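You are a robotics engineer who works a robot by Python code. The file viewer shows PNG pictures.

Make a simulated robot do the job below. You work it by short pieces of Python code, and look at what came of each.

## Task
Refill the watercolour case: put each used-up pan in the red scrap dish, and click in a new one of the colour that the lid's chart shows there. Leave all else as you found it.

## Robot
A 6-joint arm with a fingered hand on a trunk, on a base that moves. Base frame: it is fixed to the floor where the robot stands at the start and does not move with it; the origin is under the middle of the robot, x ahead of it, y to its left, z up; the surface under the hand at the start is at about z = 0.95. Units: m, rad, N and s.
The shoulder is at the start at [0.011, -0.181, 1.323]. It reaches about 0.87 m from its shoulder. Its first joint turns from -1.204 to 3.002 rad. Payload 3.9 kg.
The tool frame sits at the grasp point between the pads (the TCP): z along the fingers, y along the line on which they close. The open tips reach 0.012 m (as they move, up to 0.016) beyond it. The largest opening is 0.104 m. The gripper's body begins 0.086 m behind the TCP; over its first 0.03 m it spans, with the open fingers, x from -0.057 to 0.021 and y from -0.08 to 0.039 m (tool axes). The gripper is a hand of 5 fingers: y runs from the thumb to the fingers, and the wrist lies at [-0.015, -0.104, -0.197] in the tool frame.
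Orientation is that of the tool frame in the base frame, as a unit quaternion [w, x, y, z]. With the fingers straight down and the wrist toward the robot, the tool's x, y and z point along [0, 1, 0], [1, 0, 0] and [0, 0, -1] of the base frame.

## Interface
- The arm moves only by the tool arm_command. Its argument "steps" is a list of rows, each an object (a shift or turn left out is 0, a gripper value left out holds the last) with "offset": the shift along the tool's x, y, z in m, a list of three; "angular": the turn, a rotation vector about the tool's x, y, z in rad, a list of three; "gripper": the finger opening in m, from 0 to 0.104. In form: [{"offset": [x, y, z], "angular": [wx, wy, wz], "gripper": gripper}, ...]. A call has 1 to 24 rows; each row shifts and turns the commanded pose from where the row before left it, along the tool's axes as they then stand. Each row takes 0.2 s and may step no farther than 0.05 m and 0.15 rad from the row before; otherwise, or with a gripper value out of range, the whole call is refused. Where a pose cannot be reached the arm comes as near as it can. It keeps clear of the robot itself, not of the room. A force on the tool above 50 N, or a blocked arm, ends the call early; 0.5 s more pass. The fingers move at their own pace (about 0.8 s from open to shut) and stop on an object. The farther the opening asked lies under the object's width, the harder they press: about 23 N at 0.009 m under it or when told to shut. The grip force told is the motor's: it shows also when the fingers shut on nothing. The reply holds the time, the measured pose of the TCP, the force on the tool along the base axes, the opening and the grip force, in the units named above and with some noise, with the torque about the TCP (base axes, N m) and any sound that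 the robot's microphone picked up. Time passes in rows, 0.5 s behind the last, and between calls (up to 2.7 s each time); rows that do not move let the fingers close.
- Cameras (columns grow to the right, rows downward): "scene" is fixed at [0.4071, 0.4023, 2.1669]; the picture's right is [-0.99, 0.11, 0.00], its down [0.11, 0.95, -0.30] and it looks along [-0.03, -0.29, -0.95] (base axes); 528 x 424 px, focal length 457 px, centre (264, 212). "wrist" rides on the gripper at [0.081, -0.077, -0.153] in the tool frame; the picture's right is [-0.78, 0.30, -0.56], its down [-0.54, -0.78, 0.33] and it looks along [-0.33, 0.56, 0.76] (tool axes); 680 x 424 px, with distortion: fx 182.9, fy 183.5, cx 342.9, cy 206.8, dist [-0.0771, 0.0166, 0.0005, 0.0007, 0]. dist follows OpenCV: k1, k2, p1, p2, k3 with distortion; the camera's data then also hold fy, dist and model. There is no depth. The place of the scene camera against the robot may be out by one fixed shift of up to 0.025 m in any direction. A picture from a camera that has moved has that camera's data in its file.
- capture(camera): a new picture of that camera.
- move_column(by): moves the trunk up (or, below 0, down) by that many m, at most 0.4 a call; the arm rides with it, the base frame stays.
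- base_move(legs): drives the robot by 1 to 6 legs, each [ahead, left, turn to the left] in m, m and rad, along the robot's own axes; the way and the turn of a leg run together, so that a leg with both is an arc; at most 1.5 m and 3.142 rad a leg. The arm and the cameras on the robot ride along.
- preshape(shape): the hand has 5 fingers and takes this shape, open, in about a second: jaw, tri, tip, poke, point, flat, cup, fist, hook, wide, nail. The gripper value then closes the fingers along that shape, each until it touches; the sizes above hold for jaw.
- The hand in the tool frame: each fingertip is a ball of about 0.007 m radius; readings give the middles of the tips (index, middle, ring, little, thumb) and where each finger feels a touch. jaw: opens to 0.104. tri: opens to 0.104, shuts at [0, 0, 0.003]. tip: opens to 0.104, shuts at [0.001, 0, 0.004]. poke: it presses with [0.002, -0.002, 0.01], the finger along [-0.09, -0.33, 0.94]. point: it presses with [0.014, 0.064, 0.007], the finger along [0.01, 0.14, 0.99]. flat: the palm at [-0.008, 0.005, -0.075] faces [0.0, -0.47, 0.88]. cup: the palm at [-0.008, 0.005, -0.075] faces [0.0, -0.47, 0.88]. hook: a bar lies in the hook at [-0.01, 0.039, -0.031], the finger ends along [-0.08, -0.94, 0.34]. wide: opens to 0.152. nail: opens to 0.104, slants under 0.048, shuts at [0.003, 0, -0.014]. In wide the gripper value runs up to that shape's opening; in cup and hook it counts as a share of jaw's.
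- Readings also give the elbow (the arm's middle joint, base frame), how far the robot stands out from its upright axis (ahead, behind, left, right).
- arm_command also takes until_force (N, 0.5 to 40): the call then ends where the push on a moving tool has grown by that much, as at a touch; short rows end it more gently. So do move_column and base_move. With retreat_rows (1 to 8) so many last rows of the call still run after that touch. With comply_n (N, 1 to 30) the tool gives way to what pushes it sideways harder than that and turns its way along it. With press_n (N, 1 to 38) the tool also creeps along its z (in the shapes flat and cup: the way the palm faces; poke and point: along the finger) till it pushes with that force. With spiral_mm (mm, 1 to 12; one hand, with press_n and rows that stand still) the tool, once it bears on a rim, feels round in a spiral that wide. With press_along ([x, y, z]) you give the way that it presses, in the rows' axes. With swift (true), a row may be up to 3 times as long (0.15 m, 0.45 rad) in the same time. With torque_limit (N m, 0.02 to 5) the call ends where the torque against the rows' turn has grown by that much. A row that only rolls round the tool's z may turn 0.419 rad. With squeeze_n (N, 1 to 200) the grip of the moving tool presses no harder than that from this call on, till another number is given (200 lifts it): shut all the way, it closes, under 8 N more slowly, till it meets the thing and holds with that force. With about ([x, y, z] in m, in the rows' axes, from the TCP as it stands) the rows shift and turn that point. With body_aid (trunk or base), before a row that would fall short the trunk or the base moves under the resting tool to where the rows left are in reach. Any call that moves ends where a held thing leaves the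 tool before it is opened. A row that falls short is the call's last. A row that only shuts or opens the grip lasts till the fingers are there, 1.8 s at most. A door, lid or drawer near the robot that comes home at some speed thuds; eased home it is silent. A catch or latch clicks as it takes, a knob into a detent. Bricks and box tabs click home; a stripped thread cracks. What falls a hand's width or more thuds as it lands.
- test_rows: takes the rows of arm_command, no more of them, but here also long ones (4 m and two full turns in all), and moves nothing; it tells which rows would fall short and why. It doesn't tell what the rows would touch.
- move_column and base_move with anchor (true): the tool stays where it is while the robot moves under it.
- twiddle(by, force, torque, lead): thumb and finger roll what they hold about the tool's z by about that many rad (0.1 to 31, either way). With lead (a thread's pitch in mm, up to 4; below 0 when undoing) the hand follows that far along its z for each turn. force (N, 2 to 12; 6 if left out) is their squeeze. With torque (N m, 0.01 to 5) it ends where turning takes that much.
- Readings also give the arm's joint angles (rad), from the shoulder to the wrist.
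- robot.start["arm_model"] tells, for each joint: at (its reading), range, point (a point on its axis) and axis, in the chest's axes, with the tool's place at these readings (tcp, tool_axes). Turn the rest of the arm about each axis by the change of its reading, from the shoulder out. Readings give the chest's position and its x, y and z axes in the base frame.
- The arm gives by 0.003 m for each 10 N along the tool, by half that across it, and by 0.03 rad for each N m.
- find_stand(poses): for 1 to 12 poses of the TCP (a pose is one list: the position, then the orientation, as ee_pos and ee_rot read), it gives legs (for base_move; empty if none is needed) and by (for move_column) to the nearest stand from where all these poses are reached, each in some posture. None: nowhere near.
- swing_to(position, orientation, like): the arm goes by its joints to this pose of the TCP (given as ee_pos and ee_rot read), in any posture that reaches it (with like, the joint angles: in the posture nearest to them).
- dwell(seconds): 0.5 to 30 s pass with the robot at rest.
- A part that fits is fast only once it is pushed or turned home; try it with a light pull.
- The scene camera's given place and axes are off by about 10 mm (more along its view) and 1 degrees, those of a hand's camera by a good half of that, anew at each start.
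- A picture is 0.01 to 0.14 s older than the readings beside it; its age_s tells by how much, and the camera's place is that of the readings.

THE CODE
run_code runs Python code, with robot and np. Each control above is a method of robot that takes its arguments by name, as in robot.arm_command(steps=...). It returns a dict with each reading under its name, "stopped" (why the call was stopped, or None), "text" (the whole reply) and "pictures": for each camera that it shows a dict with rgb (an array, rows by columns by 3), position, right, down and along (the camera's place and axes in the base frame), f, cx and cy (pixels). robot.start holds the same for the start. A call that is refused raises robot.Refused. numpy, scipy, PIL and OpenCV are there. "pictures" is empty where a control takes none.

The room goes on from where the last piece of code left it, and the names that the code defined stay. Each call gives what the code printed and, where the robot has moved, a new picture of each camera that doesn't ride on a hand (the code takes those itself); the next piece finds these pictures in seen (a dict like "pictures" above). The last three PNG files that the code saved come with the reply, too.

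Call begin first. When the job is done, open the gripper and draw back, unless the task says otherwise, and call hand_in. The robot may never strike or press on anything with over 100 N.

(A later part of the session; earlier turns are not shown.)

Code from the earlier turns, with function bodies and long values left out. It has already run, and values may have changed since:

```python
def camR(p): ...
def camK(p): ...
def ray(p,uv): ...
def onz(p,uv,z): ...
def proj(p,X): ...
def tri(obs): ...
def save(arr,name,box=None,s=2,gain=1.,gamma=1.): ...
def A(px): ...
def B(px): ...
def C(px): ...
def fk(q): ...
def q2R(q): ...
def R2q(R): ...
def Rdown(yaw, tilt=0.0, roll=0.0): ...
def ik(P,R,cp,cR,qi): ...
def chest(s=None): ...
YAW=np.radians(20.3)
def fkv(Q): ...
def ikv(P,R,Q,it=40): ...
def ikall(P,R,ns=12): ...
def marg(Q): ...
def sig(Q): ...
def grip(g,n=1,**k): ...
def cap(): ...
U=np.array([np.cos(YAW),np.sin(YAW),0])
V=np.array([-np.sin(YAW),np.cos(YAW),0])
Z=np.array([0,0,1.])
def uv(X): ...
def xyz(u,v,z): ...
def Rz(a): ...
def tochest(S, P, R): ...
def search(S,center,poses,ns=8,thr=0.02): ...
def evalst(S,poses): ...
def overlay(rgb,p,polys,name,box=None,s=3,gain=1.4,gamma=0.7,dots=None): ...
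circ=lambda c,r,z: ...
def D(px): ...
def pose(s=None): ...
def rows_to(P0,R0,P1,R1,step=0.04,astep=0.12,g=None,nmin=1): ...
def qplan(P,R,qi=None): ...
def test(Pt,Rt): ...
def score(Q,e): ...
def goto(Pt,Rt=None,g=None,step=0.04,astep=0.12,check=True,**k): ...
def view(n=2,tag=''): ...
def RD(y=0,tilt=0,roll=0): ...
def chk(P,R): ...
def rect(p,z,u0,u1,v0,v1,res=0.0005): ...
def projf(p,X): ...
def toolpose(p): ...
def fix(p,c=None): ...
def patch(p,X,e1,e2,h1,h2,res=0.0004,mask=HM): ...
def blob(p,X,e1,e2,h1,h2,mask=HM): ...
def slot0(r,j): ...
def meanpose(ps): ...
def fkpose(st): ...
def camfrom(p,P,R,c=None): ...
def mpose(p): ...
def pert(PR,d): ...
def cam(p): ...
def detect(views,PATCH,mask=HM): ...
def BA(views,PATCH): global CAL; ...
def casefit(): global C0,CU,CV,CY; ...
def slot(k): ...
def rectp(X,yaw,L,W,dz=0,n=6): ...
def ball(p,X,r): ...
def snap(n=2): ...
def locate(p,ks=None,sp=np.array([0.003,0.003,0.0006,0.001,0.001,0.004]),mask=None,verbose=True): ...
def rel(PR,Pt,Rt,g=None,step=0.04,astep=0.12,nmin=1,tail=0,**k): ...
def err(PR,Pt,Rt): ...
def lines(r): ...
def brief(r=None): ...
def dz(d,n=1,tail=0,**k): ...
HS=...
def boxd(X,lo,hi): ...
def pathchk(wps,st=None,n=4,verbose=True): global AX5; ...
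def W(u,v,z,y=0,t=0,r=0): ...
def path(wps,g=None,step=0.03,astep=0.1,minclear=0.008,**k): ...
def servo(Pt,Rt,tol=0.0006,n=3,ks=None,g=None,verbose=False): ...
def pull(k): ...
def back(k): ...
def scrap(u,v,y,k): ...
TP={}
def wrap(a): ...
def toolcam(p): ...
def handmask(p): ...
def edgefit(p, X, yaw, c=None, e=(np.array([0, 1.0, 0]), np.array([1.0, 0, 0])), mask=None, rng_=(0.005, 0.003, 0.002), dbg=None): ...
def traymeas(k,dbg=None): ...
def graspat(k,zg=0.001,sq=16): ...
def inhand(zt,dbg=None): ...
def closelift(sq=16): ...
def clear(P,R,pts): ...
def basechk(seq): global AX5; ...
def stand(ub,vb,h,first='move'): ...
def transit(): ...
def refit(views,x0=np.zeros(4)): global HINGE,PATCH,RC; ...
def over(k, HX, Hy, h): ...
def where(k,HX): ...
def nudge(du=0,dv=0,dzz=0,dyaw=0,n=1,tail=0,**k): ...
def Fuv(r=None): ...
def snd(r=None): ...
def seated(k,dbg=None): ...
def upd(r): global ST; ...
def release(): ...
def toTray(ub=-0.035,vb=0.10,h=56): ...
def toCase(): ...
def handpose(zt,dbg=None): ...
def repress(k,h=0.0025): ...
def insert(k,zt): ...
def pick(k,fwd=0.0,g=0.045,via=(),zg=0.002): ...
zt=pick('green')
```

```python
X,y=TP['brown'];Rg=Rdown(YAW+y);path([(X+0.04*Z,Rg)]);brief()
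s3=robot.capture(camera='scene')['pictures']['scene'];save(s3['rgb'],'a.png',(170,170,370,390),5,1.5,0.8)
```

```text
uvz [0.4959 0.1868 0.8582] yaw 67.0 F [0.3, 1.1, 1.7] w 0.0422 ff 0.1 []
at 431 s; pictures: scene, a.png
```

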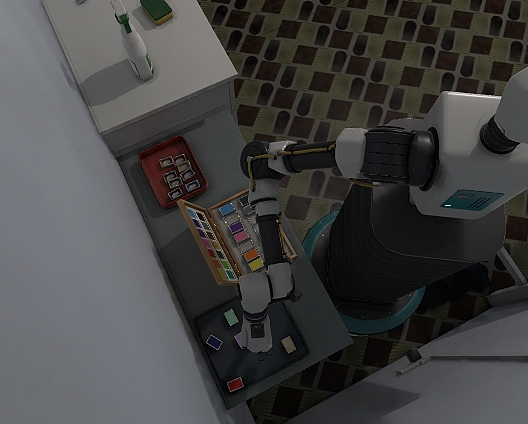

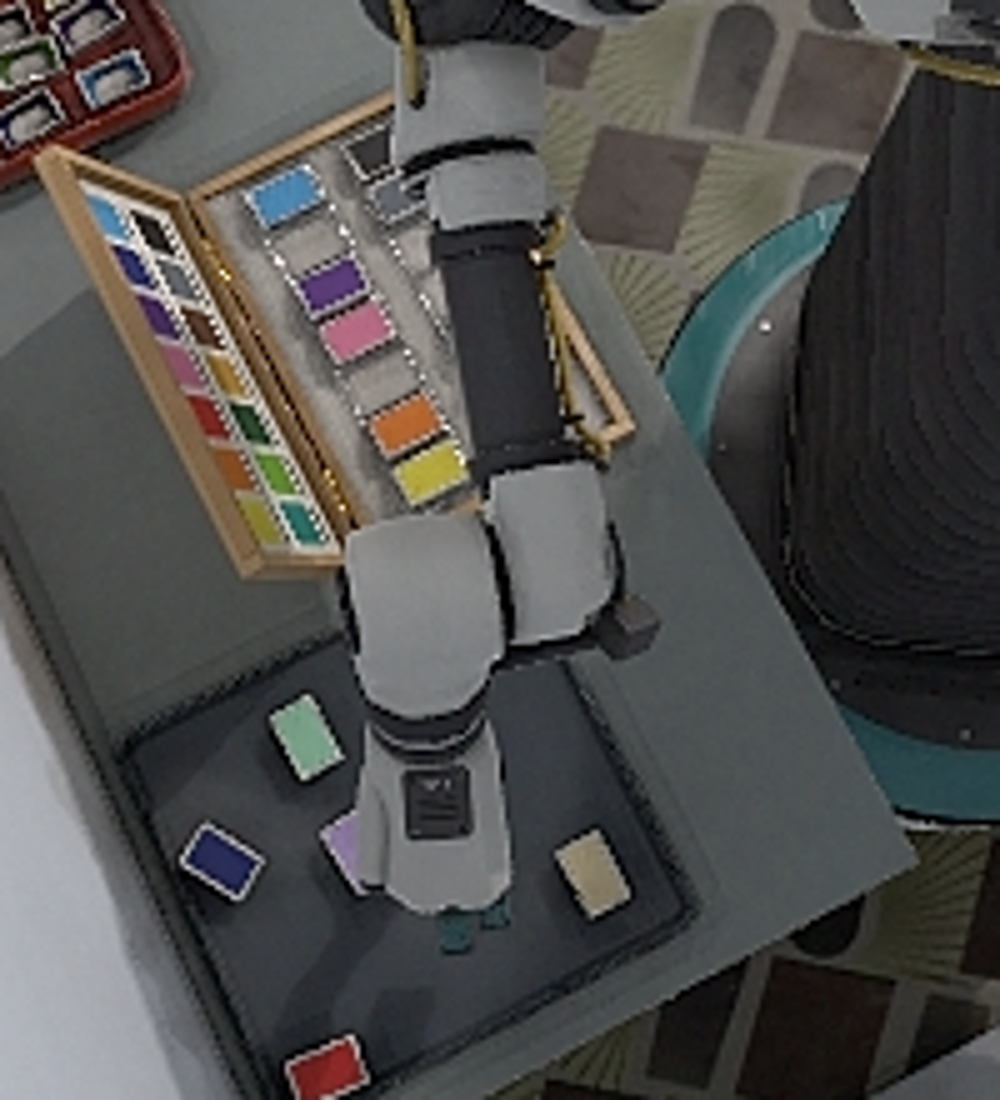

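```python
zt=pick('brown');toCase();p=insert('f4',zt)
```

```text
brown in tool [-0.32 -1.94 15.37] dyaw 1.47 {'n': [12, 10, 24, 24], 'dLW': [-1.24, -1.67], 'rms': 0.16}
  brown in tool [-0.55 -0.16 12.45] dyaw -0.4 {'n': [12, 8, 24, 24], 'dLW': [-1.45, -1.49], 'rms': 0.14}
uvz [0.4957 0.1837 0.82  ] yaw 68.4 F [-0.1, 0.2, 0.7] w 0.0441 ff 0.0 []
  brown in tool [-0.03 -0.66  1.08] dyaw -0.56 {'n': [11, 12, 24, 24], 'dLW': [-1.52, -1.51], 'rms': 0.14}
  brown in tool [-0.05 -0.38  2.44] dyaw -0.04 {'n': [12, 12, 24, 24], 'dLW': [-1.41, -1.61], 'rms': 0.14}
uvz [0.495  0.184  0.8202] yaw 68.0 F [-0.04, 0.12, -0.06] w 0.0334 ff 13.9 ['touch: [[0.0086, 0.0189, 0.0036], [-0.0095, 0.0192, 0.0043], -, -, [0.0001, -0.021, 0.0029]]']
  closed [-0.09 -2.31  2.53] 0.78 {'n': [12, 1, 24, 23], 'dLW': [-1.11, -1.73], 'rms': 0.15}
uvz [0.4967 0.1852 0.8586] yaw 68.0 F [-0.1, -0.7, 0.2] w 0.0337 ff 15.3 ['touch: [[0.0093, 0.0187, 0.0039], [-0.0095, 0.0188, 0.0029], -, -, [0.0002, -0.0213, 0.0037]]']
base [-0.0827  0.1031] 23.2 None {'lid': 0.049, 'counter': 0.413, 'wall': 0.18} []
  in hand [-1.05 -2.88  2.53] yaw 2.98 {'n': [12, 0, 24, 22], 'dLW': [0.0, -0.97], 'rms': 0.12}
  fingertip centre -0.83
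  in hand [-0.53 -2.    2.53] yaw 0.85 {'n': [12, 5, 24, 24], 'dLW': [-1.98, -1.23], 'rms': 0.2}
  fingertip centre -1.37
 loc 13 rms 0.11 d [ 0.2 -0.4 -0.4 -1.3  0.4 -0.2] sd [0.14 0.09 0.18]
   pan [1.29 0.49 7.57] yaw 0.04 F [-0.2  0.7 -0.6] hand [-0.54 -1.69]
   pan [0.25 0.14 4.68] yaw 0.03 F [ 0.1 -0.  -0.2] hand [-0.53 -1.66]
   pan [ 0.32 -0.38  3.5 ] yaw 0.67 F [-0.2  0.  -0.5] hand [-0.67 -1.76]
   pan [ 0.48 -0.07  1.9 ] yaw 0.73 F [ 0.4  0.4 -0.3] hand [-0.71 -1.55]
   pan [ 0.38 -0.11  1.91] yaw 0.94 F [0.4 0.6 0. ] hand [-0.73 -1.65]
   pan [0.29 0.3  0.56] yaw 1.01 F [ 0.3 -0.1 -0.2] hand [-0.73 -1.69]
   >> heard: snap t 450.5
   pan [0.33 0.18 0.11] yaw 0.62 F [-0.6 -1.5  1.9] hand [-1.17 -2.12]
uvz [ 0.3453 -0.1347  0.8594] yaw -0.5 F [-0.2, 0.6, -0.5] w 0.0435 ff 0.0 []
  seat f4 u -0.08 v 0.20 yaw 0.12 {'n': [12, 12, 24, 24], 'dLW': [-1.47, -1.72], 'rms': 0.16}
at 453 s; pictures: scene, a.png
```

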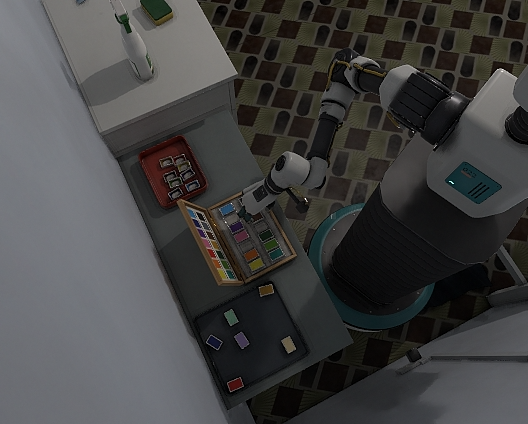

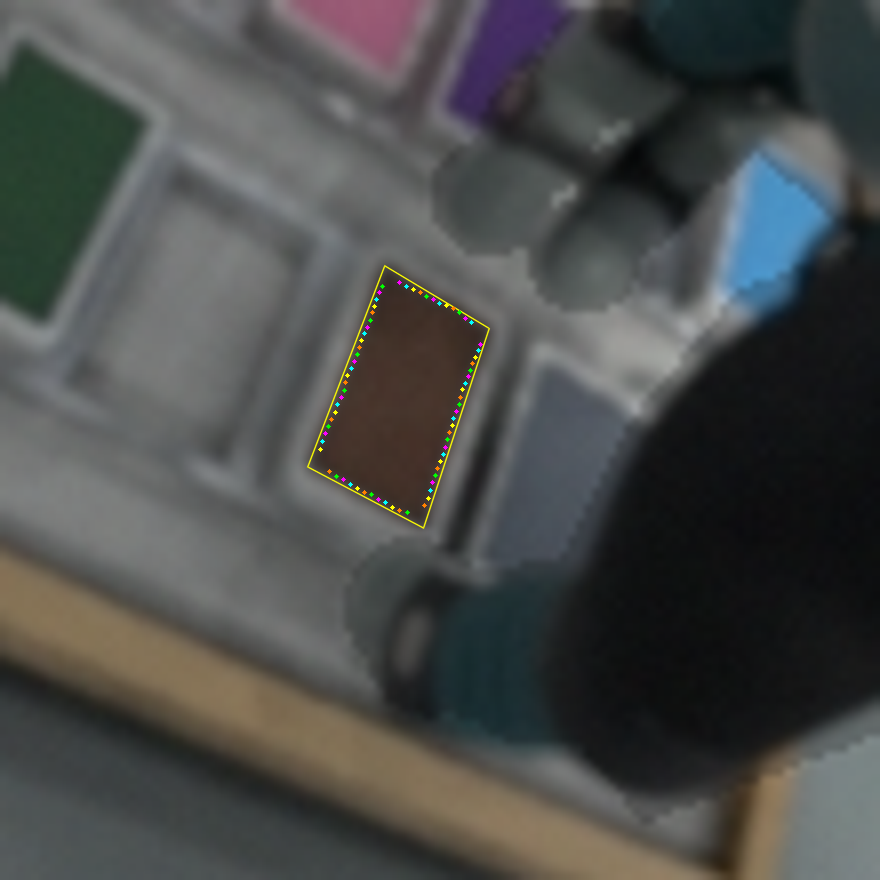

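```python
toTray();k='ochre'
X,y=TP[k];Rg=Rdown(YAW+y)
path([(X+0.04*Z,Rg),(X+0.016*Z,Rg)],g=0.049);p=traymeas(k)
X,y=TP[k];Rg=Rdown(YAW+y)
rel(p['PR'],X+0.012*Z,Rg,g=0.044,tail=1);p=traymeas(k)
X,y=TP[k];Rg=Rdown(YAW+y)
r=rel(p['PR'],X+0.004*Z,Rg,step=0.002,until_force=1.5);brief();p=traymeas(k)
P,R=pose();print(pathchk([(P,R),(P+0.011*U+0.001*V,R)]))
r=rel((P,R),P+0.011*U+0.001*V,R,step=0.002,until_force=2.0);brief()
TP[k]=(TP[k][0]+0.007*U,TP[k][1]);p=traymeas(k,'a.png')
```

```text
base [-0.0345  0.0989] 55.4 None {'lid': 0.052, 'counter': 0.419, 'wall': 0.181} []
  ochre in tool [ 0.12  2.56 16.68] dyaw -0.64 {'n': [12, 12, 24, 24], 'dLW': [-0.01, -0.21], 'rms': 0.18}
  ochre in tool [-0.36  0.44 12.12] dyaw -0.47 {'n': [12, 5, 24, 24], 'dLW': [-0.01, -0.15], 'rms': 0.11}
uvz [0.4238 0.0705 0.8222] yaw -14.3 F [0.4, -0.5, -0.3] w 0.0439 ff 0.2 []
  ochre in tool [ 0.24 -0.75  3.61] dyaw 0.2 {'n': [12, 12, 24, 24], 'dLW': [0.19, -0.26], 'rms': 0.11}
[0.435 0.071 0.822] {'lid': 0.015, 'counter': 0.33, 'wall': 0.167, 'score': 0.102} [-0.51  0.35  0.    2.01 -0.35 -1.37  1.46]
{'lid': np.float64(0.01453319006780348), 'counter': np.float64(0.3296980468446891), 'wall': np.float64(0.16698323725941638), 'score': np.float64(0.10212591185253046)}
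uvz [0.4363 0.0719 0.8237] yaw -14.3 F [-0.2, -0.3, -0.2] w 0.0439 ff 0.0 []
  ochre in tool [-2.92 -2.91  5.45] dyaw -2.74 {'n': [12, 1, 24, 22], 'dLW': [0.33, 0.06], 'rms': 0.12}
at 465 s; pictures: scene, a.png
```

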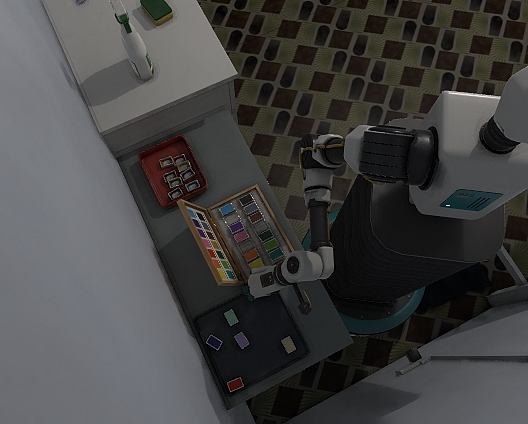

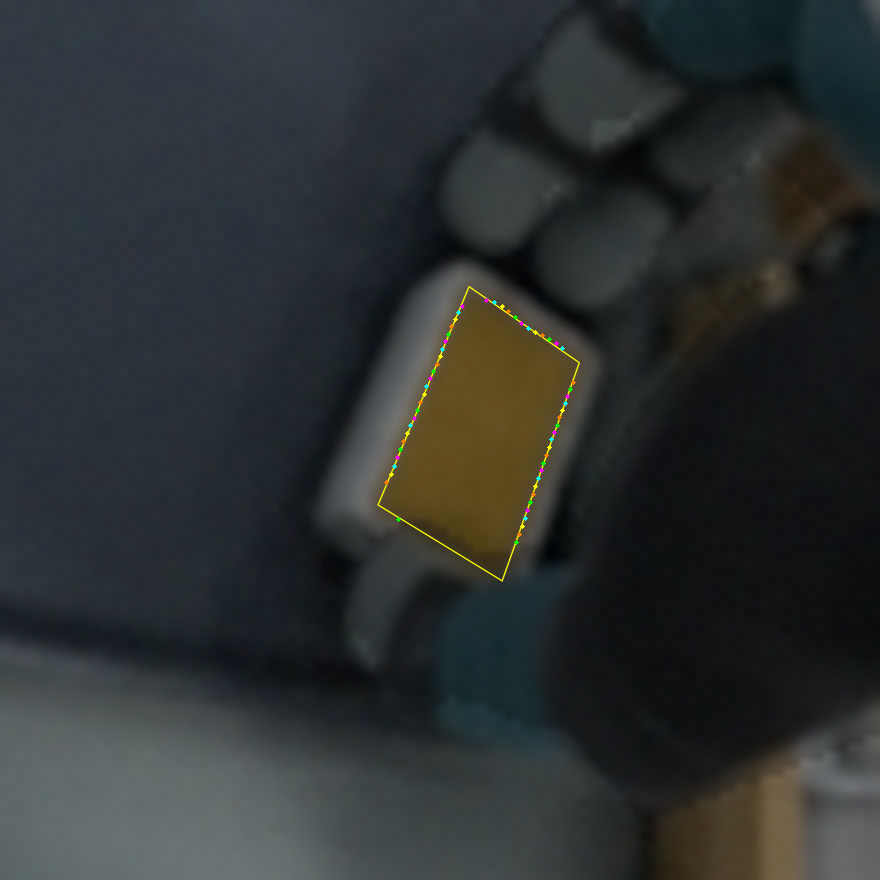

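```python
def settle(k,zg=0.002,n=4,y0=-0.001):
    for i in range(n+1):
        p=traymeas(k);P,R=p['PR'];d=R.T@(TP[k][0]-P);dy=wrap(YAW+TP[k][1]-np.arctan2(R[1,1],R[0,1]))
        if abs(d[0])<0.0008 and abs(dy)<0.025 and abs(d[2]-zg)<0.0007 or i==n: break
        upd(robot.arm_command(steps=[dict(offset=[float(d[0])*.45,float(d[1]-y0)*.3,float(d[2]-zg)*.45],angular=[0,0,float(-dy)*.45])]*2,until_force=2.5))
    brief()
    if d[2]>0.0034: raise Exception('too high')
settle('ochre');zt=closelift()
P,R=pose();path([(P+0.05*V-0.01*U,R)]);toCase();p=insert('f3',zt)
```

```text
ochre in tool [-2.92 -2.95  5.45] dyaw -2.87 {'n': [12, 1, 24, 22], 'dLW': [0.35, 0.04], 'rms': 0.12}
  ochre in tool [-1.08 -1.05  2.47] dyaw -0.6 {'n': [12, 11, 24, 24], 'dLW': [0.21, -0.06], 'rms': 0.12}
  ochre in tool [-1.22 -1.41  1.95] dyaw 0.09 {'n': [12, 9, 24, 24], 'dLW': [0.24, -0.15], 'rms': 0.11}
  ochre in tool [-1.22 -0.92  0.9 ] dyaw 0.07 {'n': [10, 12, 24, 24], 'dLW': [0.11, -0.24], 'rms': 0.09}
  ochre in tool [-1.32 -0.39  1.87] dyaw 0.22 {'n': [10, 12, 24, 24], 'dLW': [0.21, -0.04], 'rms': 0.11}
uvz [0.4339 0.0679 0.8204] yaw -17.1 F [-0.3, 2.2, 0.3] w 0.044 ff 0.0 ['touch: [-, [-0.0128, 0.0318, 0.0106], -, -, -]']
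uvz [0.434  0.0679 0.8206] yaw -17.2 F [0.08, 0.18, -0.08] w 0.035 ff 15.9 ['touch: [[0.0083, 0.0188, 0.0033], [-0.0085, 0.0189, 0.0041], -, -, [0.0006, -0.0209, 0.003]]']
  closed [-1.62 -1.2   2.05] 1.24 {'n': [12, 0, 24, 22], 'dLW': [0.0, -0.05], 'rms': 0.16}
uvz [0.4321 0.0674 0.8594] yaw -17.2 F [-0.7, -0.1, -0.2] w 0.035 ff 15.5 ['touch: [[0.0093, 0.0186, 0.0037], [-0.0084, 0.0192, 0.0036], -, -, [-0.0006, -0.0207, 0.0034]]']
base [-0.0773  0.1011] 22.8 None {'lid': 0.051, 'counter': 0.414, 'wall': 0.181} []
  in hand [-1.76 -1.62  2.05] yaw 1.33 {'n': [12, 1, 24, 22], 'dLW': [-0.33, 0.13], 'rms': 0.12}
  fingertip centre -1.00
  in hand [-1.77 -1.68  2.05] yaw 1.68 {'n': [12, 0, 24, 22], 'dLW': [0.0, 0.34], 'rms': 0.12}
  fingertip centre -1.00
 loc 13 rms 0.05 d [ 0.1 -0.2 -1.9 -0.3  0.6  0.4] sd [0.14 0.09 0.17]
   pan [-0.06 -1.71  8.12] yaw 0.29 F [-0.5  0.2 -0.4] hand [-1.71 -1.55]
   pan [-1.09 -0.15  4.66] yaw -0.25 F [-0.1 -0.1 -0.5] hand [-1.78 -1.51]
   pan [ 0.28 -0.07  4.57] yaw -0.30 F [-0.3 -0.2 -0.2] hand [-1.79 -1.71]
   pan [1.15 0.56 3.21] yaw -0.26 F [ 0.2 -0.2 -0.6] hand [-1.77 -1.7 ]
   pan [-1.16 -0.27  3.09] yaw 0.13 F [-0.2 -0.2  0.2] hand [-1.78 -1.73]
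   pan [ 0.66 -0.14  2.92] yaw 0.16 F [-0.1 -0.2 -0.3] hand [-1.76 -1.58]
   pan [0.32 0.06 1.96] yaw 0.39 F [0.9 0.1 0.1] hand [-1.81 -1.44]
   pan [0.31 0.1  1.95] yaw 0.53 F [0.9 0.3 0.5] hand [-1.78 -1.42]
   pan [0.27 0.12 1.56] yaw 0.79 F [ 1.7 -0.4  2. ] hand [-1.94 -1.34]
   pan [ 0.58 -0.27 -0.24] yaw 0.52 F [ 1.2 -0.3 -0.3] hand [-1.81 -1.46]
   pan [ 0.68 -0.42 -0.69] yaw 0.34 F [-0.1  0.1  0.8] hand [-1.84 -1.47]
   >> heard: snap t 489.4
   pan [ 0.93 -0.27 -1.02] yaw 0.55 F [-0.5  1.7  2.4] hand [-1.88 -1.45]
uvz [ 0.3461 -0.102   0.8565] yaw -0.9 F [1.0, -0.4, 0.5] w 0.043 ff 0.1 []
  seat f3 u -0.07 v 0.23 yaw 0.35 {'n': [12, 11, 24, 24], 'dLW': [-0.35, 0.13], 'rms': 0.09}
at 493 s; pictures: scene, a.png
```

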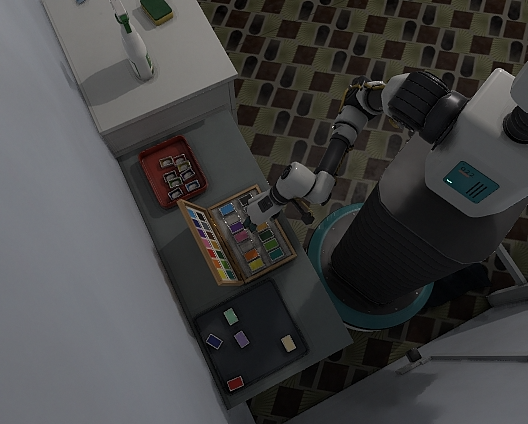

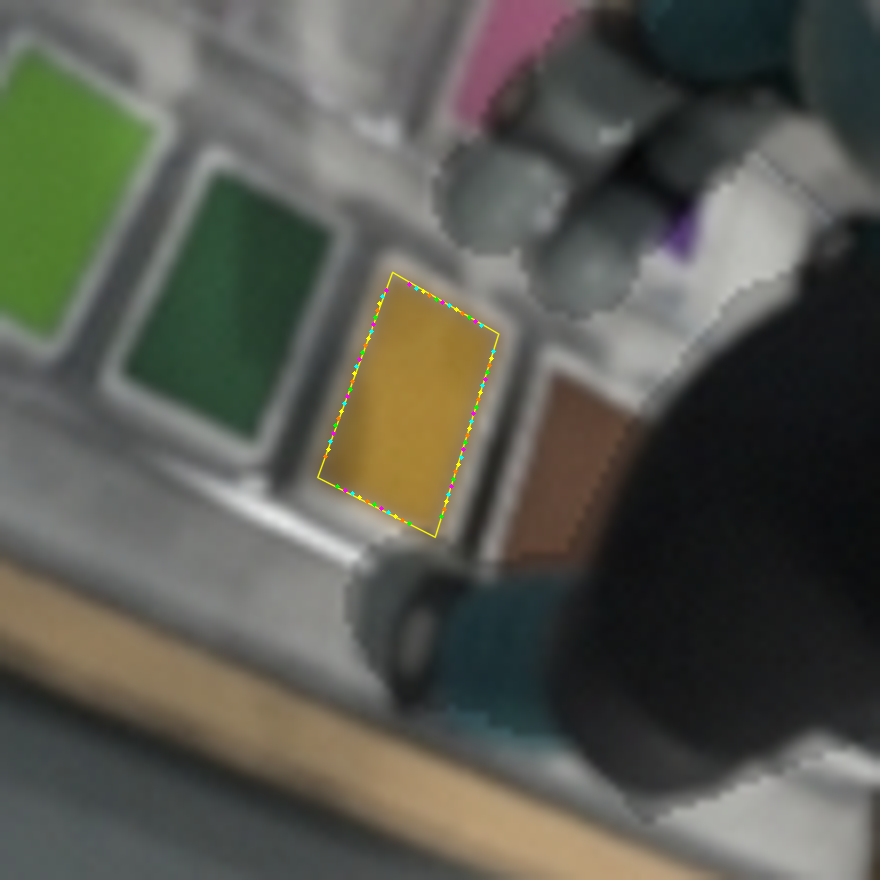

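```python
toTray()
TV=[]
for w_ in [W(.52,.17,.86,-25),W(.57,.17,.86,-20),W(.56,.07+0.03,.87,-35)]:
    try: path([w_]);TV.append(snap())
    except Exception as e: print(e)
for k in ('red','dblue','lav','mint','beige'):
    o=[blob(cam(p),TP[k][0],U,V,0.032,0.032) for p in TV];o=[b for b in o if b and 0.031<b[1][0]<0.038 and 0.017<b[1][1]<0.024]
    if o:
        ys=np.array([b[2] for b in o]);y=wrap(ys[0]+np.median(wrap(ys-ys[0])));X=np.median([b[0] for b in o],0)
        print(k,len(o),uv(X),np.degrees(y).round(1),'moved',(uv(X-TP[k][0])*1000).round(1));TP[k]=(X,y)
save(np.hstack([rect(cam(p),0.803,0.52,0.70,0.06,0.32,0.0005) for p in TV]),'a.png',None,1,1.8,0.8)
```

```text
base [-0.0366  0.0991] 56.8 None {'lid': 0.046, 'counter': 0.416, 'wall': 0.181} []
red 3 [0.6174 0.2577 0.8183] -5.1 moved [-1.  -2.4  0. ]
dblue 2 [0.6211 0.1311 0.8183] -57.9 moved [ 0.  -3.4  0. ]
lav 1 [0.55   0.1608 0.8183] -82.9 moved [-0.6 -3.5  0. ]
beige 2 [0.4386 0.2317 0.8183] 90.0 moved [-1.1 -4.1  0. ]
at 502 s; pictures: scene, a.png
```

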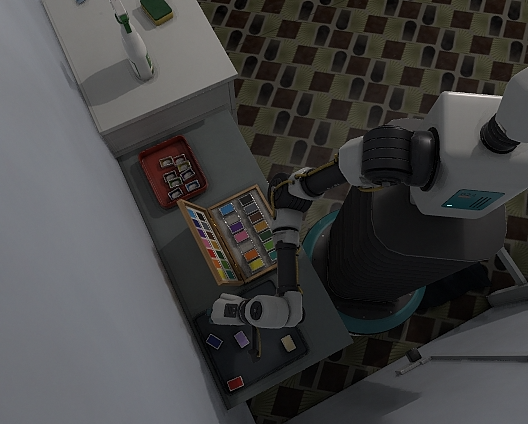

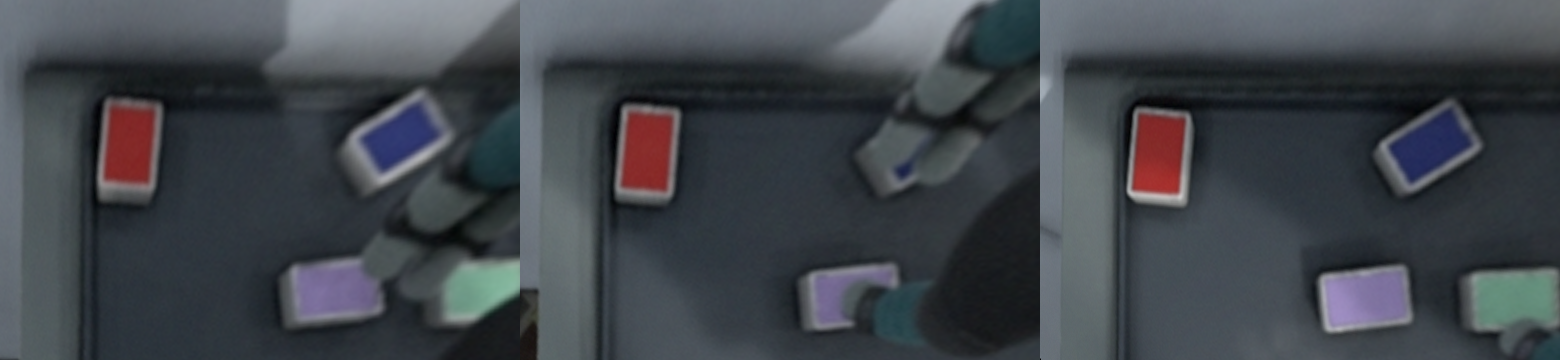

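```python
path([W(.53,.22,.87,0)])
r=upd(robot.preshape(shape='poke'));print(r['fingertips'],r['grip_width'],r['stands out']);brief()
HS_tri=HS.copy()
HS=HS.copy();HS[0]=[0.008,0.026,-0.04,0.014];HS[1]=[0.008,0.026,-0.06,0.015];HS[2]=[-0.045,0.029,-0.05,0.012];HS[8]=[0.002,-0.002,0.003,0.008];HS[9]=HS[8]
tip=np.array(r['fingertips'][0]);print(tip)
def pokepose(X,h,yaw=0,tilt=-15):
    R=RD(yaw,tilt);return X+(0.007+h)*Z-R@tip,R
X=TP['red'][0]
print(pathchk([pose(),pokepose(X-0.002*U,0.03),pokepose(X-0.002*U,0),pokepose(X-0.06*U-0.008*V,0)]))
```

```text
[[0.0016, 0.0041, 0.0045], [-0.0087, -0.0039, -0.0416], [-0.0252, -0.007, -0.0492], [-0.0379, -0.0093, -0.0565], [0.0117, 0.0011, -0.0385]] 0.0001 [0.45, 0.321, 0.289, 0.462]
uvz [0.5287 0.2187 0.8665] yaw 0.1 F [-0.6, -1.7, 0.6] w 0.0001 ff 0.1 []
[0.0016 0.0041 0.0045]
[0.61  0.256 0.859] {'lid': 0.13, 'counter': 0.456, 'wall': 0.021, 'score': 0.117} [ 0.16  0.28  0.    1.39 -0.53 -1.08  1.17]
[0.61  0.256 0.829] {'lid': 0.164, 'counter': 0.506, 'wall': 0.021, 'score': 0.108} [ 0.16  0.26  0.    1.28 -0.59 -0.99  1.23]
[0.552 0.248 0.829] {'lid': 0.159, 'counter': 0.488, 'wall': 0.021, 'score': 0.108} [ 0.03  0.18  0.    1.47 -0.66 -1.06  1.23]
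{'lid': np.float64(0.1296568865876225), 'counter': np.float64(0.4558733200128117), 'wall': np.float64(0.020940524855635703), 'score': np.float64(0.1077264750825364)}
at 505 s; pictures: scene
```

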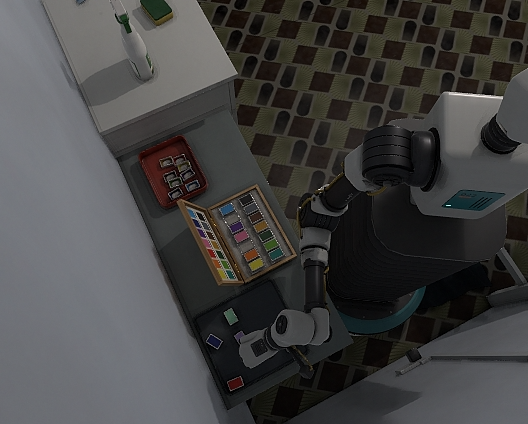

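```python
def drag(k,dvec,yaw=0,tilt=-15):
    X=TP[k][0];dirn=dvec/np.linalg.norm(dvec);X=X+0.002*dirn
    path([pokepose(X,0.035,yaw,tilt),pokepose(X,0.006,yaw,tilt)]);brief()
    p=snap();Pt,R=pokepose(X,-0.004,yaw,tilt)
    r=rel(p['PR'],Pt,R,step=0.001,until_force=1.5);brief()
    ims=[snap()['rgb'][150:310,250:410]]
    P,R=pose();n=int(np.ceil(np.linalg.norm(dvec)/0.004))
    r=upd(robot.arm_command(steps=[{}]+[dict(offset=(R.T@dvec/n).tolist())]*n,press_n=2.0,press_along=(R.T@-Z).tolist()));brief()
    ims.append(snap()['rgb'][150:310,250:410])
    nudge(0,0,0.035,n=4);brief();p=snap();ims.append(p['rgb'][150:310,250:410])
    save(np.hstack(ims),'a.png',None,3,1.7,0.8);return p
p=drag('red',-0.06*U-0.012*V)
```

```text
uvz [0.6121 0.2572 0.8337] yaw 0.3 F [-0.2, -0.2, 0.5] w 0.0001 ff 0.0 []
STOPPED stopped in row 9: the force on the tool changed by as much as was asked; the commanded pose now lies on the row's line, as far along as the tool got
uvz [0.6097 0.2576 0.8276] yaw 0.1 F [-0.5, -0.1, -0.1] w 0.0001 ff 0.1 ["stopped in row 9: the force on the tool changed by as much as was asked; the commanded pose now lies on the row's line, as far along as the tool got"]
uvz [0.5508 0.2446 0.8271] yaw 0.1 F [-0.1, -0.4, 3.8] w 0.0001 ff 0.1 ['touch: [[0.0041, 0.0034, 0.0105], -, -, -, -]']
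uvz [0.5508 0.2458 0.8627] yaw -0.0 F [-0.9, 0.0, -0.4] w 0.0001 ff 0.0 []
at 514 s; pictures: scene, a.png
```

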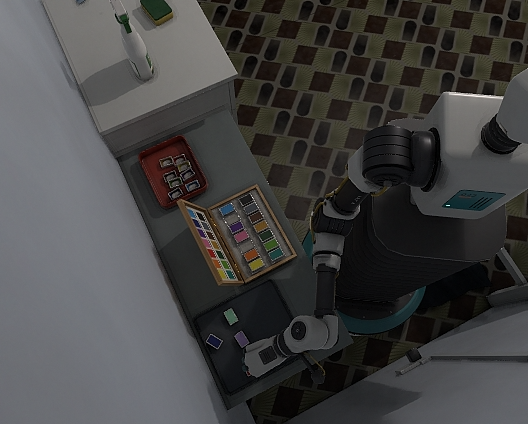

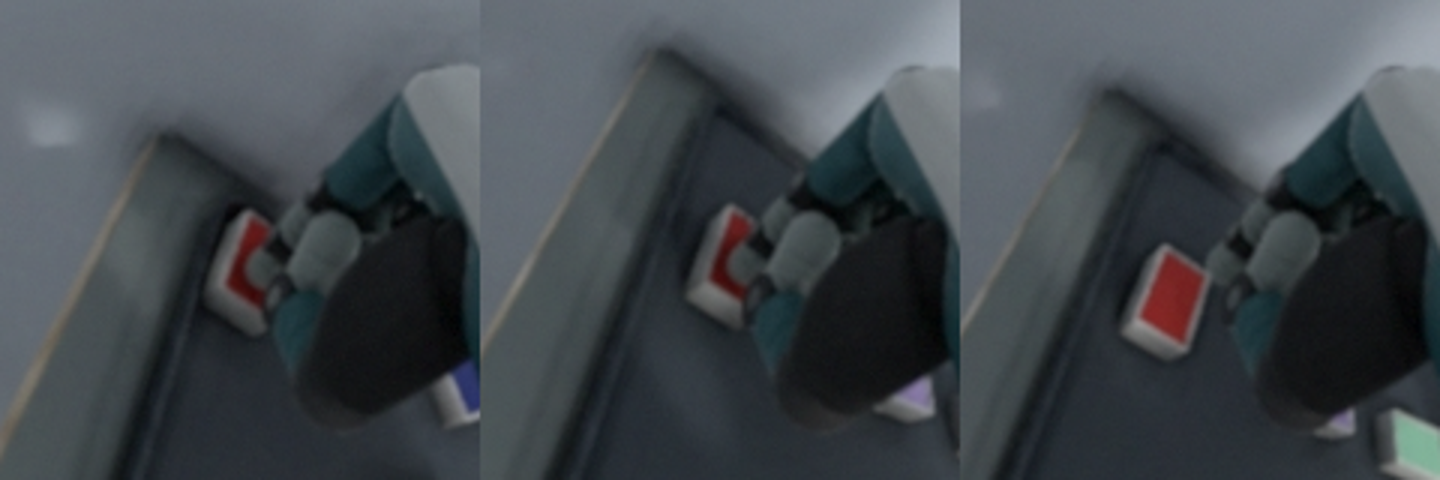

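```python
TP['red']=(TP['red'][0]-0.06*U-0.012*V,TP['red'][1]);traymeas('red')
P,R=pose();path([(P+0.005*Z-0.02*V,R)])
p=drag('dblue',-0.035*U+0.057*V)
TP['dblue']=(TP['dblue'][0]-0.035*U+0.057*V,TP['dblue'][1])
path([W(.53,.15,.87,-20)]);upd(robot.preshape(shape='tri'));HS=HS_tri;grip(0.049,1);p=snap()
for k in ('red','dblue','lav'):
    b=blob(cam(p),TP[k][0],U,V,0.032,0.032)
    if b: TP[k]=(b[0],wrap(b[2]));print(k,uv(b[0]),b[1],np.degrees(TP[k][1]))
save(rect(cam(p),0.8183,0.40,0.68,0.02,0.32,0.0004),'b.png',None,1,1.6,0.8)
```

```text
red in tool [ 0.63 -3.97 43.91] dyaw -4.7 {'n': [12, 12, 24, 24], 'dLW': [-0.88, -0.9], 'rms': 0.11}
uvz [0.6186 0.1296 0.8383] yaw -0.1 F [0.0, 0.9, 0.2] w 0.0001 ff 0.1 []
STOPPED stopped in row 12: the force on the tool changed by as much as was asked; the commanded pose now lies on the row's line, as far along as the tool got
uvz [0.6141 0.1315 0.8275] yaw 0.1 F [0.1, 0.6, 1.1] w 0.0001 ff 0.0 ['touch: [[0.0049, 0.004, 0.0105], -, -, -, -]', "stopped in row 12: the force on the tool changed by as much as was asked; the commanded pose now lies on the row's line, as far along as the tool got"]
uvz [0.5797 0.1918 0.8278] yaw 0.1 F [0.9, 0.4, 2.5] w 0.0001 ff 0.0 ['touch: [[0.0039, 0.0056, 0.0121], -, -, -, -]']
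uvz [0.5795 0.188  0.8618] yaw 0.1 F [0.8, 0.7, 0.6] w 0.0001 ff 0.1 []
red [0.558  0.2464 0.8183] [0.0341 0.0204] -4.713362528954409
dblue [0.5891 0.188  0.8183] [0.0331 0.0197] -59.789383111510574
lav [0.55   0.1621 0.8183] [0.0365 0.023 ] -83.5807290836095
at 529 s; pictures: scene, a.png, b.png
```

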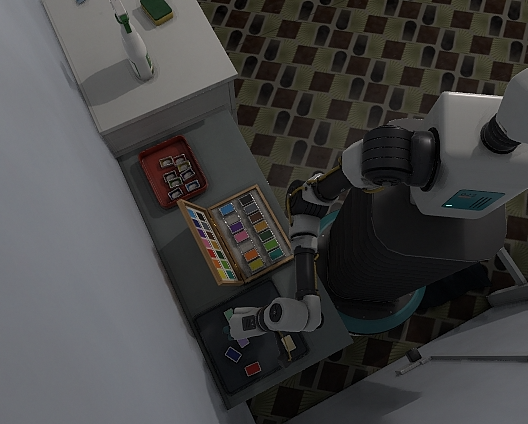

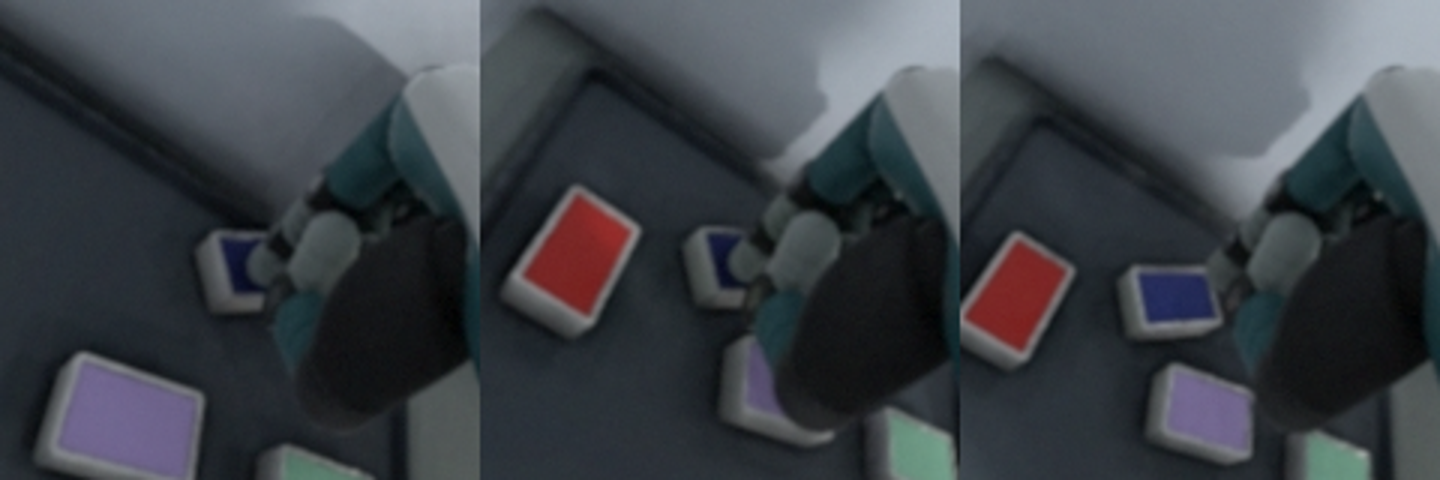

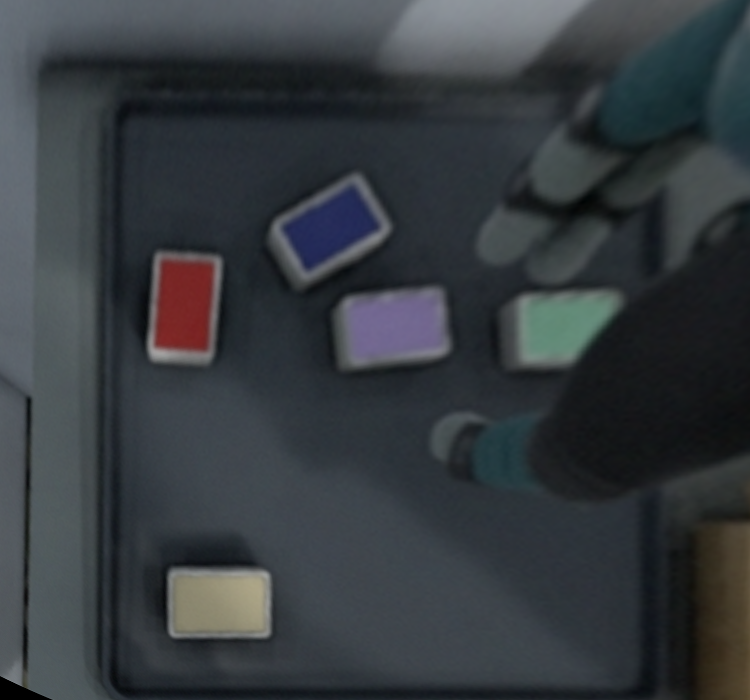

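```python
zt=pick('red');toCase();p=insert('b2',zt)
```

```text
red in tool [ 0.6  -1.19 15.6 ] dyaw 0.65 {'n': [12, 12, 24, 24], 'dLW': [-0.17, -0.67], 'rms': 0.11}
  red in tool [-0.32 -1.16 10.86] dyaw 0.25 {'n': [12, 7, 24, 24], 'dLW': [-0.58, -0.69], 'rms': 0.18}
uvz [0.556  0.245  0.8208] yaw -3.7 F [0.4, -0.1, -0.3] w 0.0446 ff 0.1 []
  red in tool [1.19 0.01 2.63] dyaw -0.67 {'n': [12, 12, 24, 24], 'dLW': [-0.5, -0.6], 'rms': 0.11}
  red in tool [ 0.06 -0.42  1.99] dyaw -0.17 {'n': [12, 12, 24, 24], 'dLW': [-0.57, -0.53], 'rms': 0.12}
uvz [0.556  0.2467 0.8198] yaw -4.1 F [0.23, -0.07, 0.02] w 0.0345 ff 15.7 ['touch: [[0.0087, 0.0193, 0.0032], [-0.0076, 0.0191, 0.0028], -, -, [-0.0002, -0.0215, 0.0035]]']
  closed [-0.23 -2.17  1.89] 2.11 {'n': [12, 0, 24, 23], 'dLW': [-0.0, -0.61], 'rms': 0.14}
uvz [0.5579 0.2468 0.8589] yaw -4.1 F [-0.3, 0.0, -0.6] w 0.0341 ff 15.5 ['touch: [[0.0087, 0.0194, 0.0035], [-0.0086, 0.0198, 0.004], -, -, [-0.0004, -0.0206, 0.0032]]']
base [-0.0805  0.1038] 23.0 None {'lid': 0.048, 'counter': 0.415, 'wall': 0.183} []
  in hand [-0.7  -2.19  1.89] yaw 0.7 {'n': [12, 1, 24, 23], 'dLW': [-0.77, -0.3], 'rms': 0.1}
  fingertip centre -1.20
  in hand [-0.59 -2.26  1.89] yaw 1.13 {'n': [12, 1, 24, 23], 'dLW': [-0.53, -0.1], 'rms': 0.12}
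  fingertip centre -1.23
 loc 10 rms 0.09 d [ 0.6 -0.3 -0.6  0.4  0.4  0.8] sd [0.11 0.07 0.1 ]
   pan [0.   0.03 7.27] yaw 0.13 F [-0.2 -0.2 -0.2] hand [-0.54 -2.26]
   pan [-0.46 -0.67  4.63] yaw 1.29 F [ 0.1 -0.1 -0.1] hand [-0.85 -2.68]
   pan [0.33 0.27 4.16] yaw 0.32 F [ 0.4 -0.2 -0. ] hand [-0.84 -2.21]
   pan [0.32 0.37 4.15] yaw 0.21 F [ 0.1 -0.1 -0.2] hand [-0.81 -2.2 ]
   pan [-0.14  0.31  2.65] yaw -0.11 F [-0.2  0.4 -0.2] hand [-0.43 -2.7 ]
   pan [-0.41  0.48  1.35] yaw -0.18 F [-0.1 -0.6  0. ] hand [-0.53 -2.7 ]
   pan [-0.15  0.14  0.23] yaw -0.48 F [0.  1.  0.4] hand [-0.36 -2.67]
   >> heard: snap t 551.5
   pan [-0.07  0.33 -0.07] yaw -0.36 F [-0.3  0.6  2.4] hand [-0.44 -2.47]
uvz [ 0.4119 -0.0707  0.8597] yaw -1.5 F [-0.3, 0.6, 0.4] w 0.0426 ff 0.1 []
  seat b2 u -0.45 v 0.39 yaw -0.83 {'n': [12, 11, 24, 24], 'dLW': [-0.99, -0.45], 'rms': 0.09}
at 554 s; pictures: scene, a.png
```

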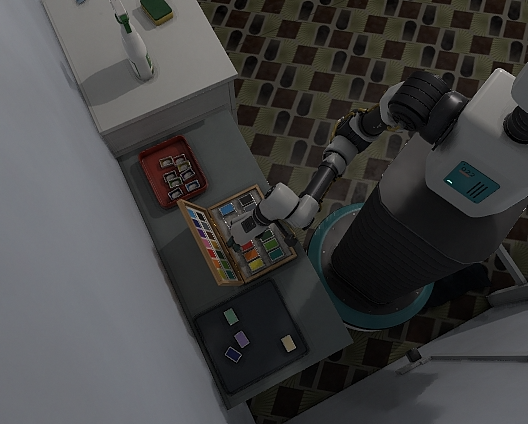

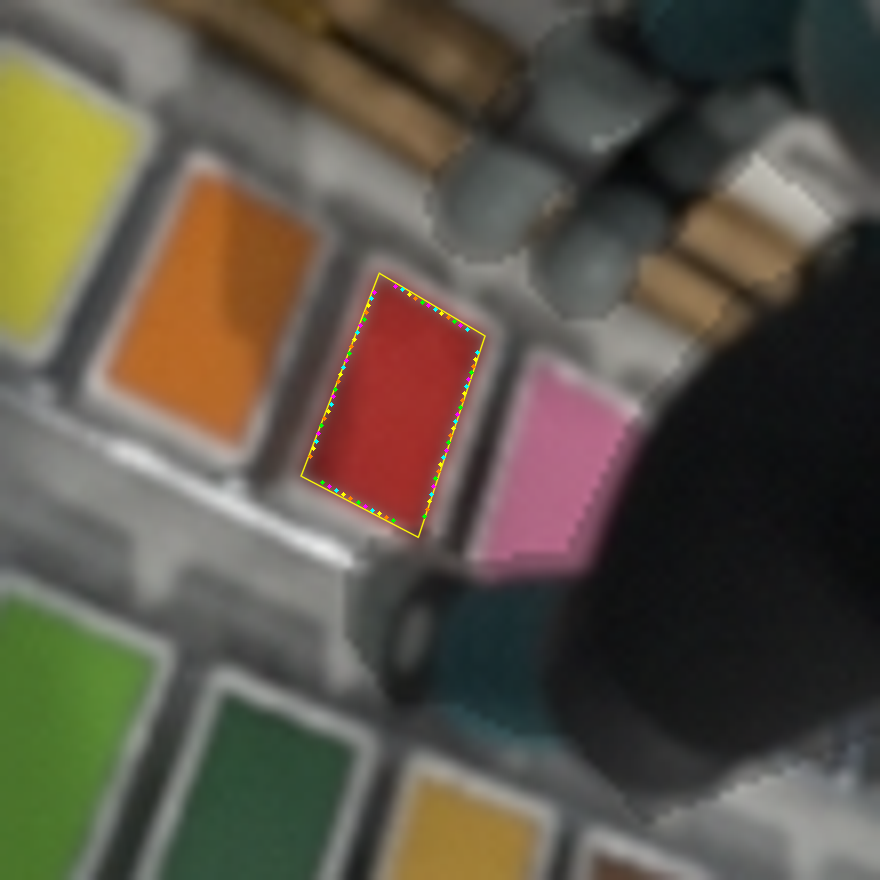

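```python
toTray()
X,y=TP['dblue'];Rg=Rdown(YAW+y);via=[W(.55,.20,.862,-55)]
print(pathchk([pose()]+via+[(X+0.04*Z,Rg),(X,Rg)]))
zt=pick('dblue',via=via)
P,R=pose();path([(P-0.04*U,R)]);toCase();p=insert('b5',zt)
```

```text
base [-0.0375  0.0992] 56.2 None {'lid': 0.047, 'counter': 0.418, 'wall': 0.178} []
[0.55  0.2   0.862] {'lid': 0.102, 'counter': 0.423, 'wall': 0.058, 'score': 0.051} [ 0.31  0.23  0.    1.36 -0.42 -1.84  1.78]
[0.589 0.188 0.858] {'lid': 0.1, 'counter': 0.55, 'wall': 0.01, 'score': 0.051} [ 0.39  0.29  0.    1.19 -0.35 -1.8   1.84]
[0.589 0.188 0.818] {'lid': 0.1, 'counter': 0.56, 'wall': 0.01, 'score': 0.063} [ 0.4   0.27  0.    1.05 -0.36 -1.68  1.89]
{'lid': np.float64(0.09980467565140971), 'counter': np.float64(0.4231670020642775), 'wall': np.float64(0.009693771583169447), 'score': np.float64(0.05089252018607948)}
  dblue in tool [ 2.   -0.66 16.77] dyaw 0.44 {'n': [12, 11, 24, 24], 'dLW': [-0.92, -0.81], 'rms': 0.11}
  dblue in tool [ 0.27 -0.45 12.26] dyaw -0.17 {'n': [12, 8, 24, 24], 'dLW': [-1.0, -0.7], 'rms': 0.15}
uvz [0.5895 0.1894 0.8217] yaw -59.1 F [-0.1, -0.3, -0.3] w 0.0456 ff 0.0 []
  dblue in tool [-1.42  0.07  3.41] dyaw -0.79 {'n': [12, 12, 24, 24], 'dLW': [-0.91, -0.5], 'rms': 0.12}
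  dblue in tool [ 0.83 -0.83  1.35] dyaw 0.71 {'n': [12, 12, 24, 24], 'dLW': [-0.91, -0.7], 'rms': 0.2}
  dblue in tool [ 0.33 -1.16  1.18] dyaw 0.42 {'n': [12, 12, 24, 24], 'dLW': [-1.11, -0.77], 'rms': 0.19}
  dblue in tool [-0.84 -0.02  3.09] dyaw -0.45 {'n': [12, 12, 24, 24], 'dLW': [-1.0, -0.45], 'rms': 0.18}
uvz [0.5906 0.1889 0.8226] yaw -59.0 F [0.0, 0.04, 0.63] w 0.0346 ff 15.8 ['touch: [[0.0086, 0.0206, 0.0039], [-0.0096, 0.0196, 0.0046], -, -, [0.0005, -0.0196, 0.0036]]']
  closed [-0.72 -1.33  4.04] -0.86 {'n': [12, 0, 24, 21], 'dLW': [-0.0, -0.41], 'rms': 0.27}
uvz [0.589  0.1882 0.8596] yaw -59.2 F [0.0, -0.5, -0.7] w 0.0342 ff 15.5 ['touch: [[0.009, 0.0201, 0.0047], [-0.0085, 0.0192, 0.0041], -, -, [-0.0008, -0.0208, 0.0051]]']
base [-0.0799  0.0992] 23.8 None {'lid': 0.048, 'counter': 0.419, 'wall': 0.184} []
  in hand [-0.7  -2.08  4.04] yaw -0.64 {'n': [12, 0, 24, 21], 'dLW': [0.0, -0.62], 'rms': 0.17}
  fingertip centre -0.60
  in hand [-0.25 -2.05  4.04] yaw -1.96 {'n': [12, 0, 24, 21], 'dLW': [0.0, -0.97], 'rms': 0.1}
  fingertip centre -0.55
 loc 12 rms 0.14 d [-0.9  0.1 -0.4 -0.1  1.6 -0.2] sd [0.09 0.06 0.1 ]
   pan [ 0.05 -0.82  7.18] yaw 0.07 F [ 0.  -0.1 -0.2] hand [-0.28 -2.08]
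   pan [0.07 0.21 5.8 ] yaw -0.02 F [ 0.3 -0.2 -0.3] hand [-0.25 -2.06]
   pan [ 0.39 -0.07  4.53] yaw 0.12 F [-0.1  0.   0.1] hand [-0.3  -2.16]
   pan [-0.07  0.4   3.47] yaw 0.33 F [-0.2  0.6  0.6] hand [-0.3  -2.15]
   pan [-0.58  0.55  2.4 ] yaw 0.21 F [0.8 1.7 1.2] hand [ 0.19 -2.11]
   >> heard: snap t 585.8
   pan [-0.26  0.67  0.69] yaw 1.06 F [ 0.9 -0.  -0. ] hand [-0.07 -2.04]
   F [ 1.6 -0.1 -0.4]
uvz [ 0.4113 -0.1663  0.8627] yaw 2.3 F [0.6, -0.2, -0.2] w 0.0432 ff 0.1 []
  seat b5 u -0.43 v 0.52 yaw 1.21 {'n': [12, 12, 24, 24], 'dLW': [-0.99, -1.12], 'rms': 0.07}
at 589 s; pictures: scene, a.png
```

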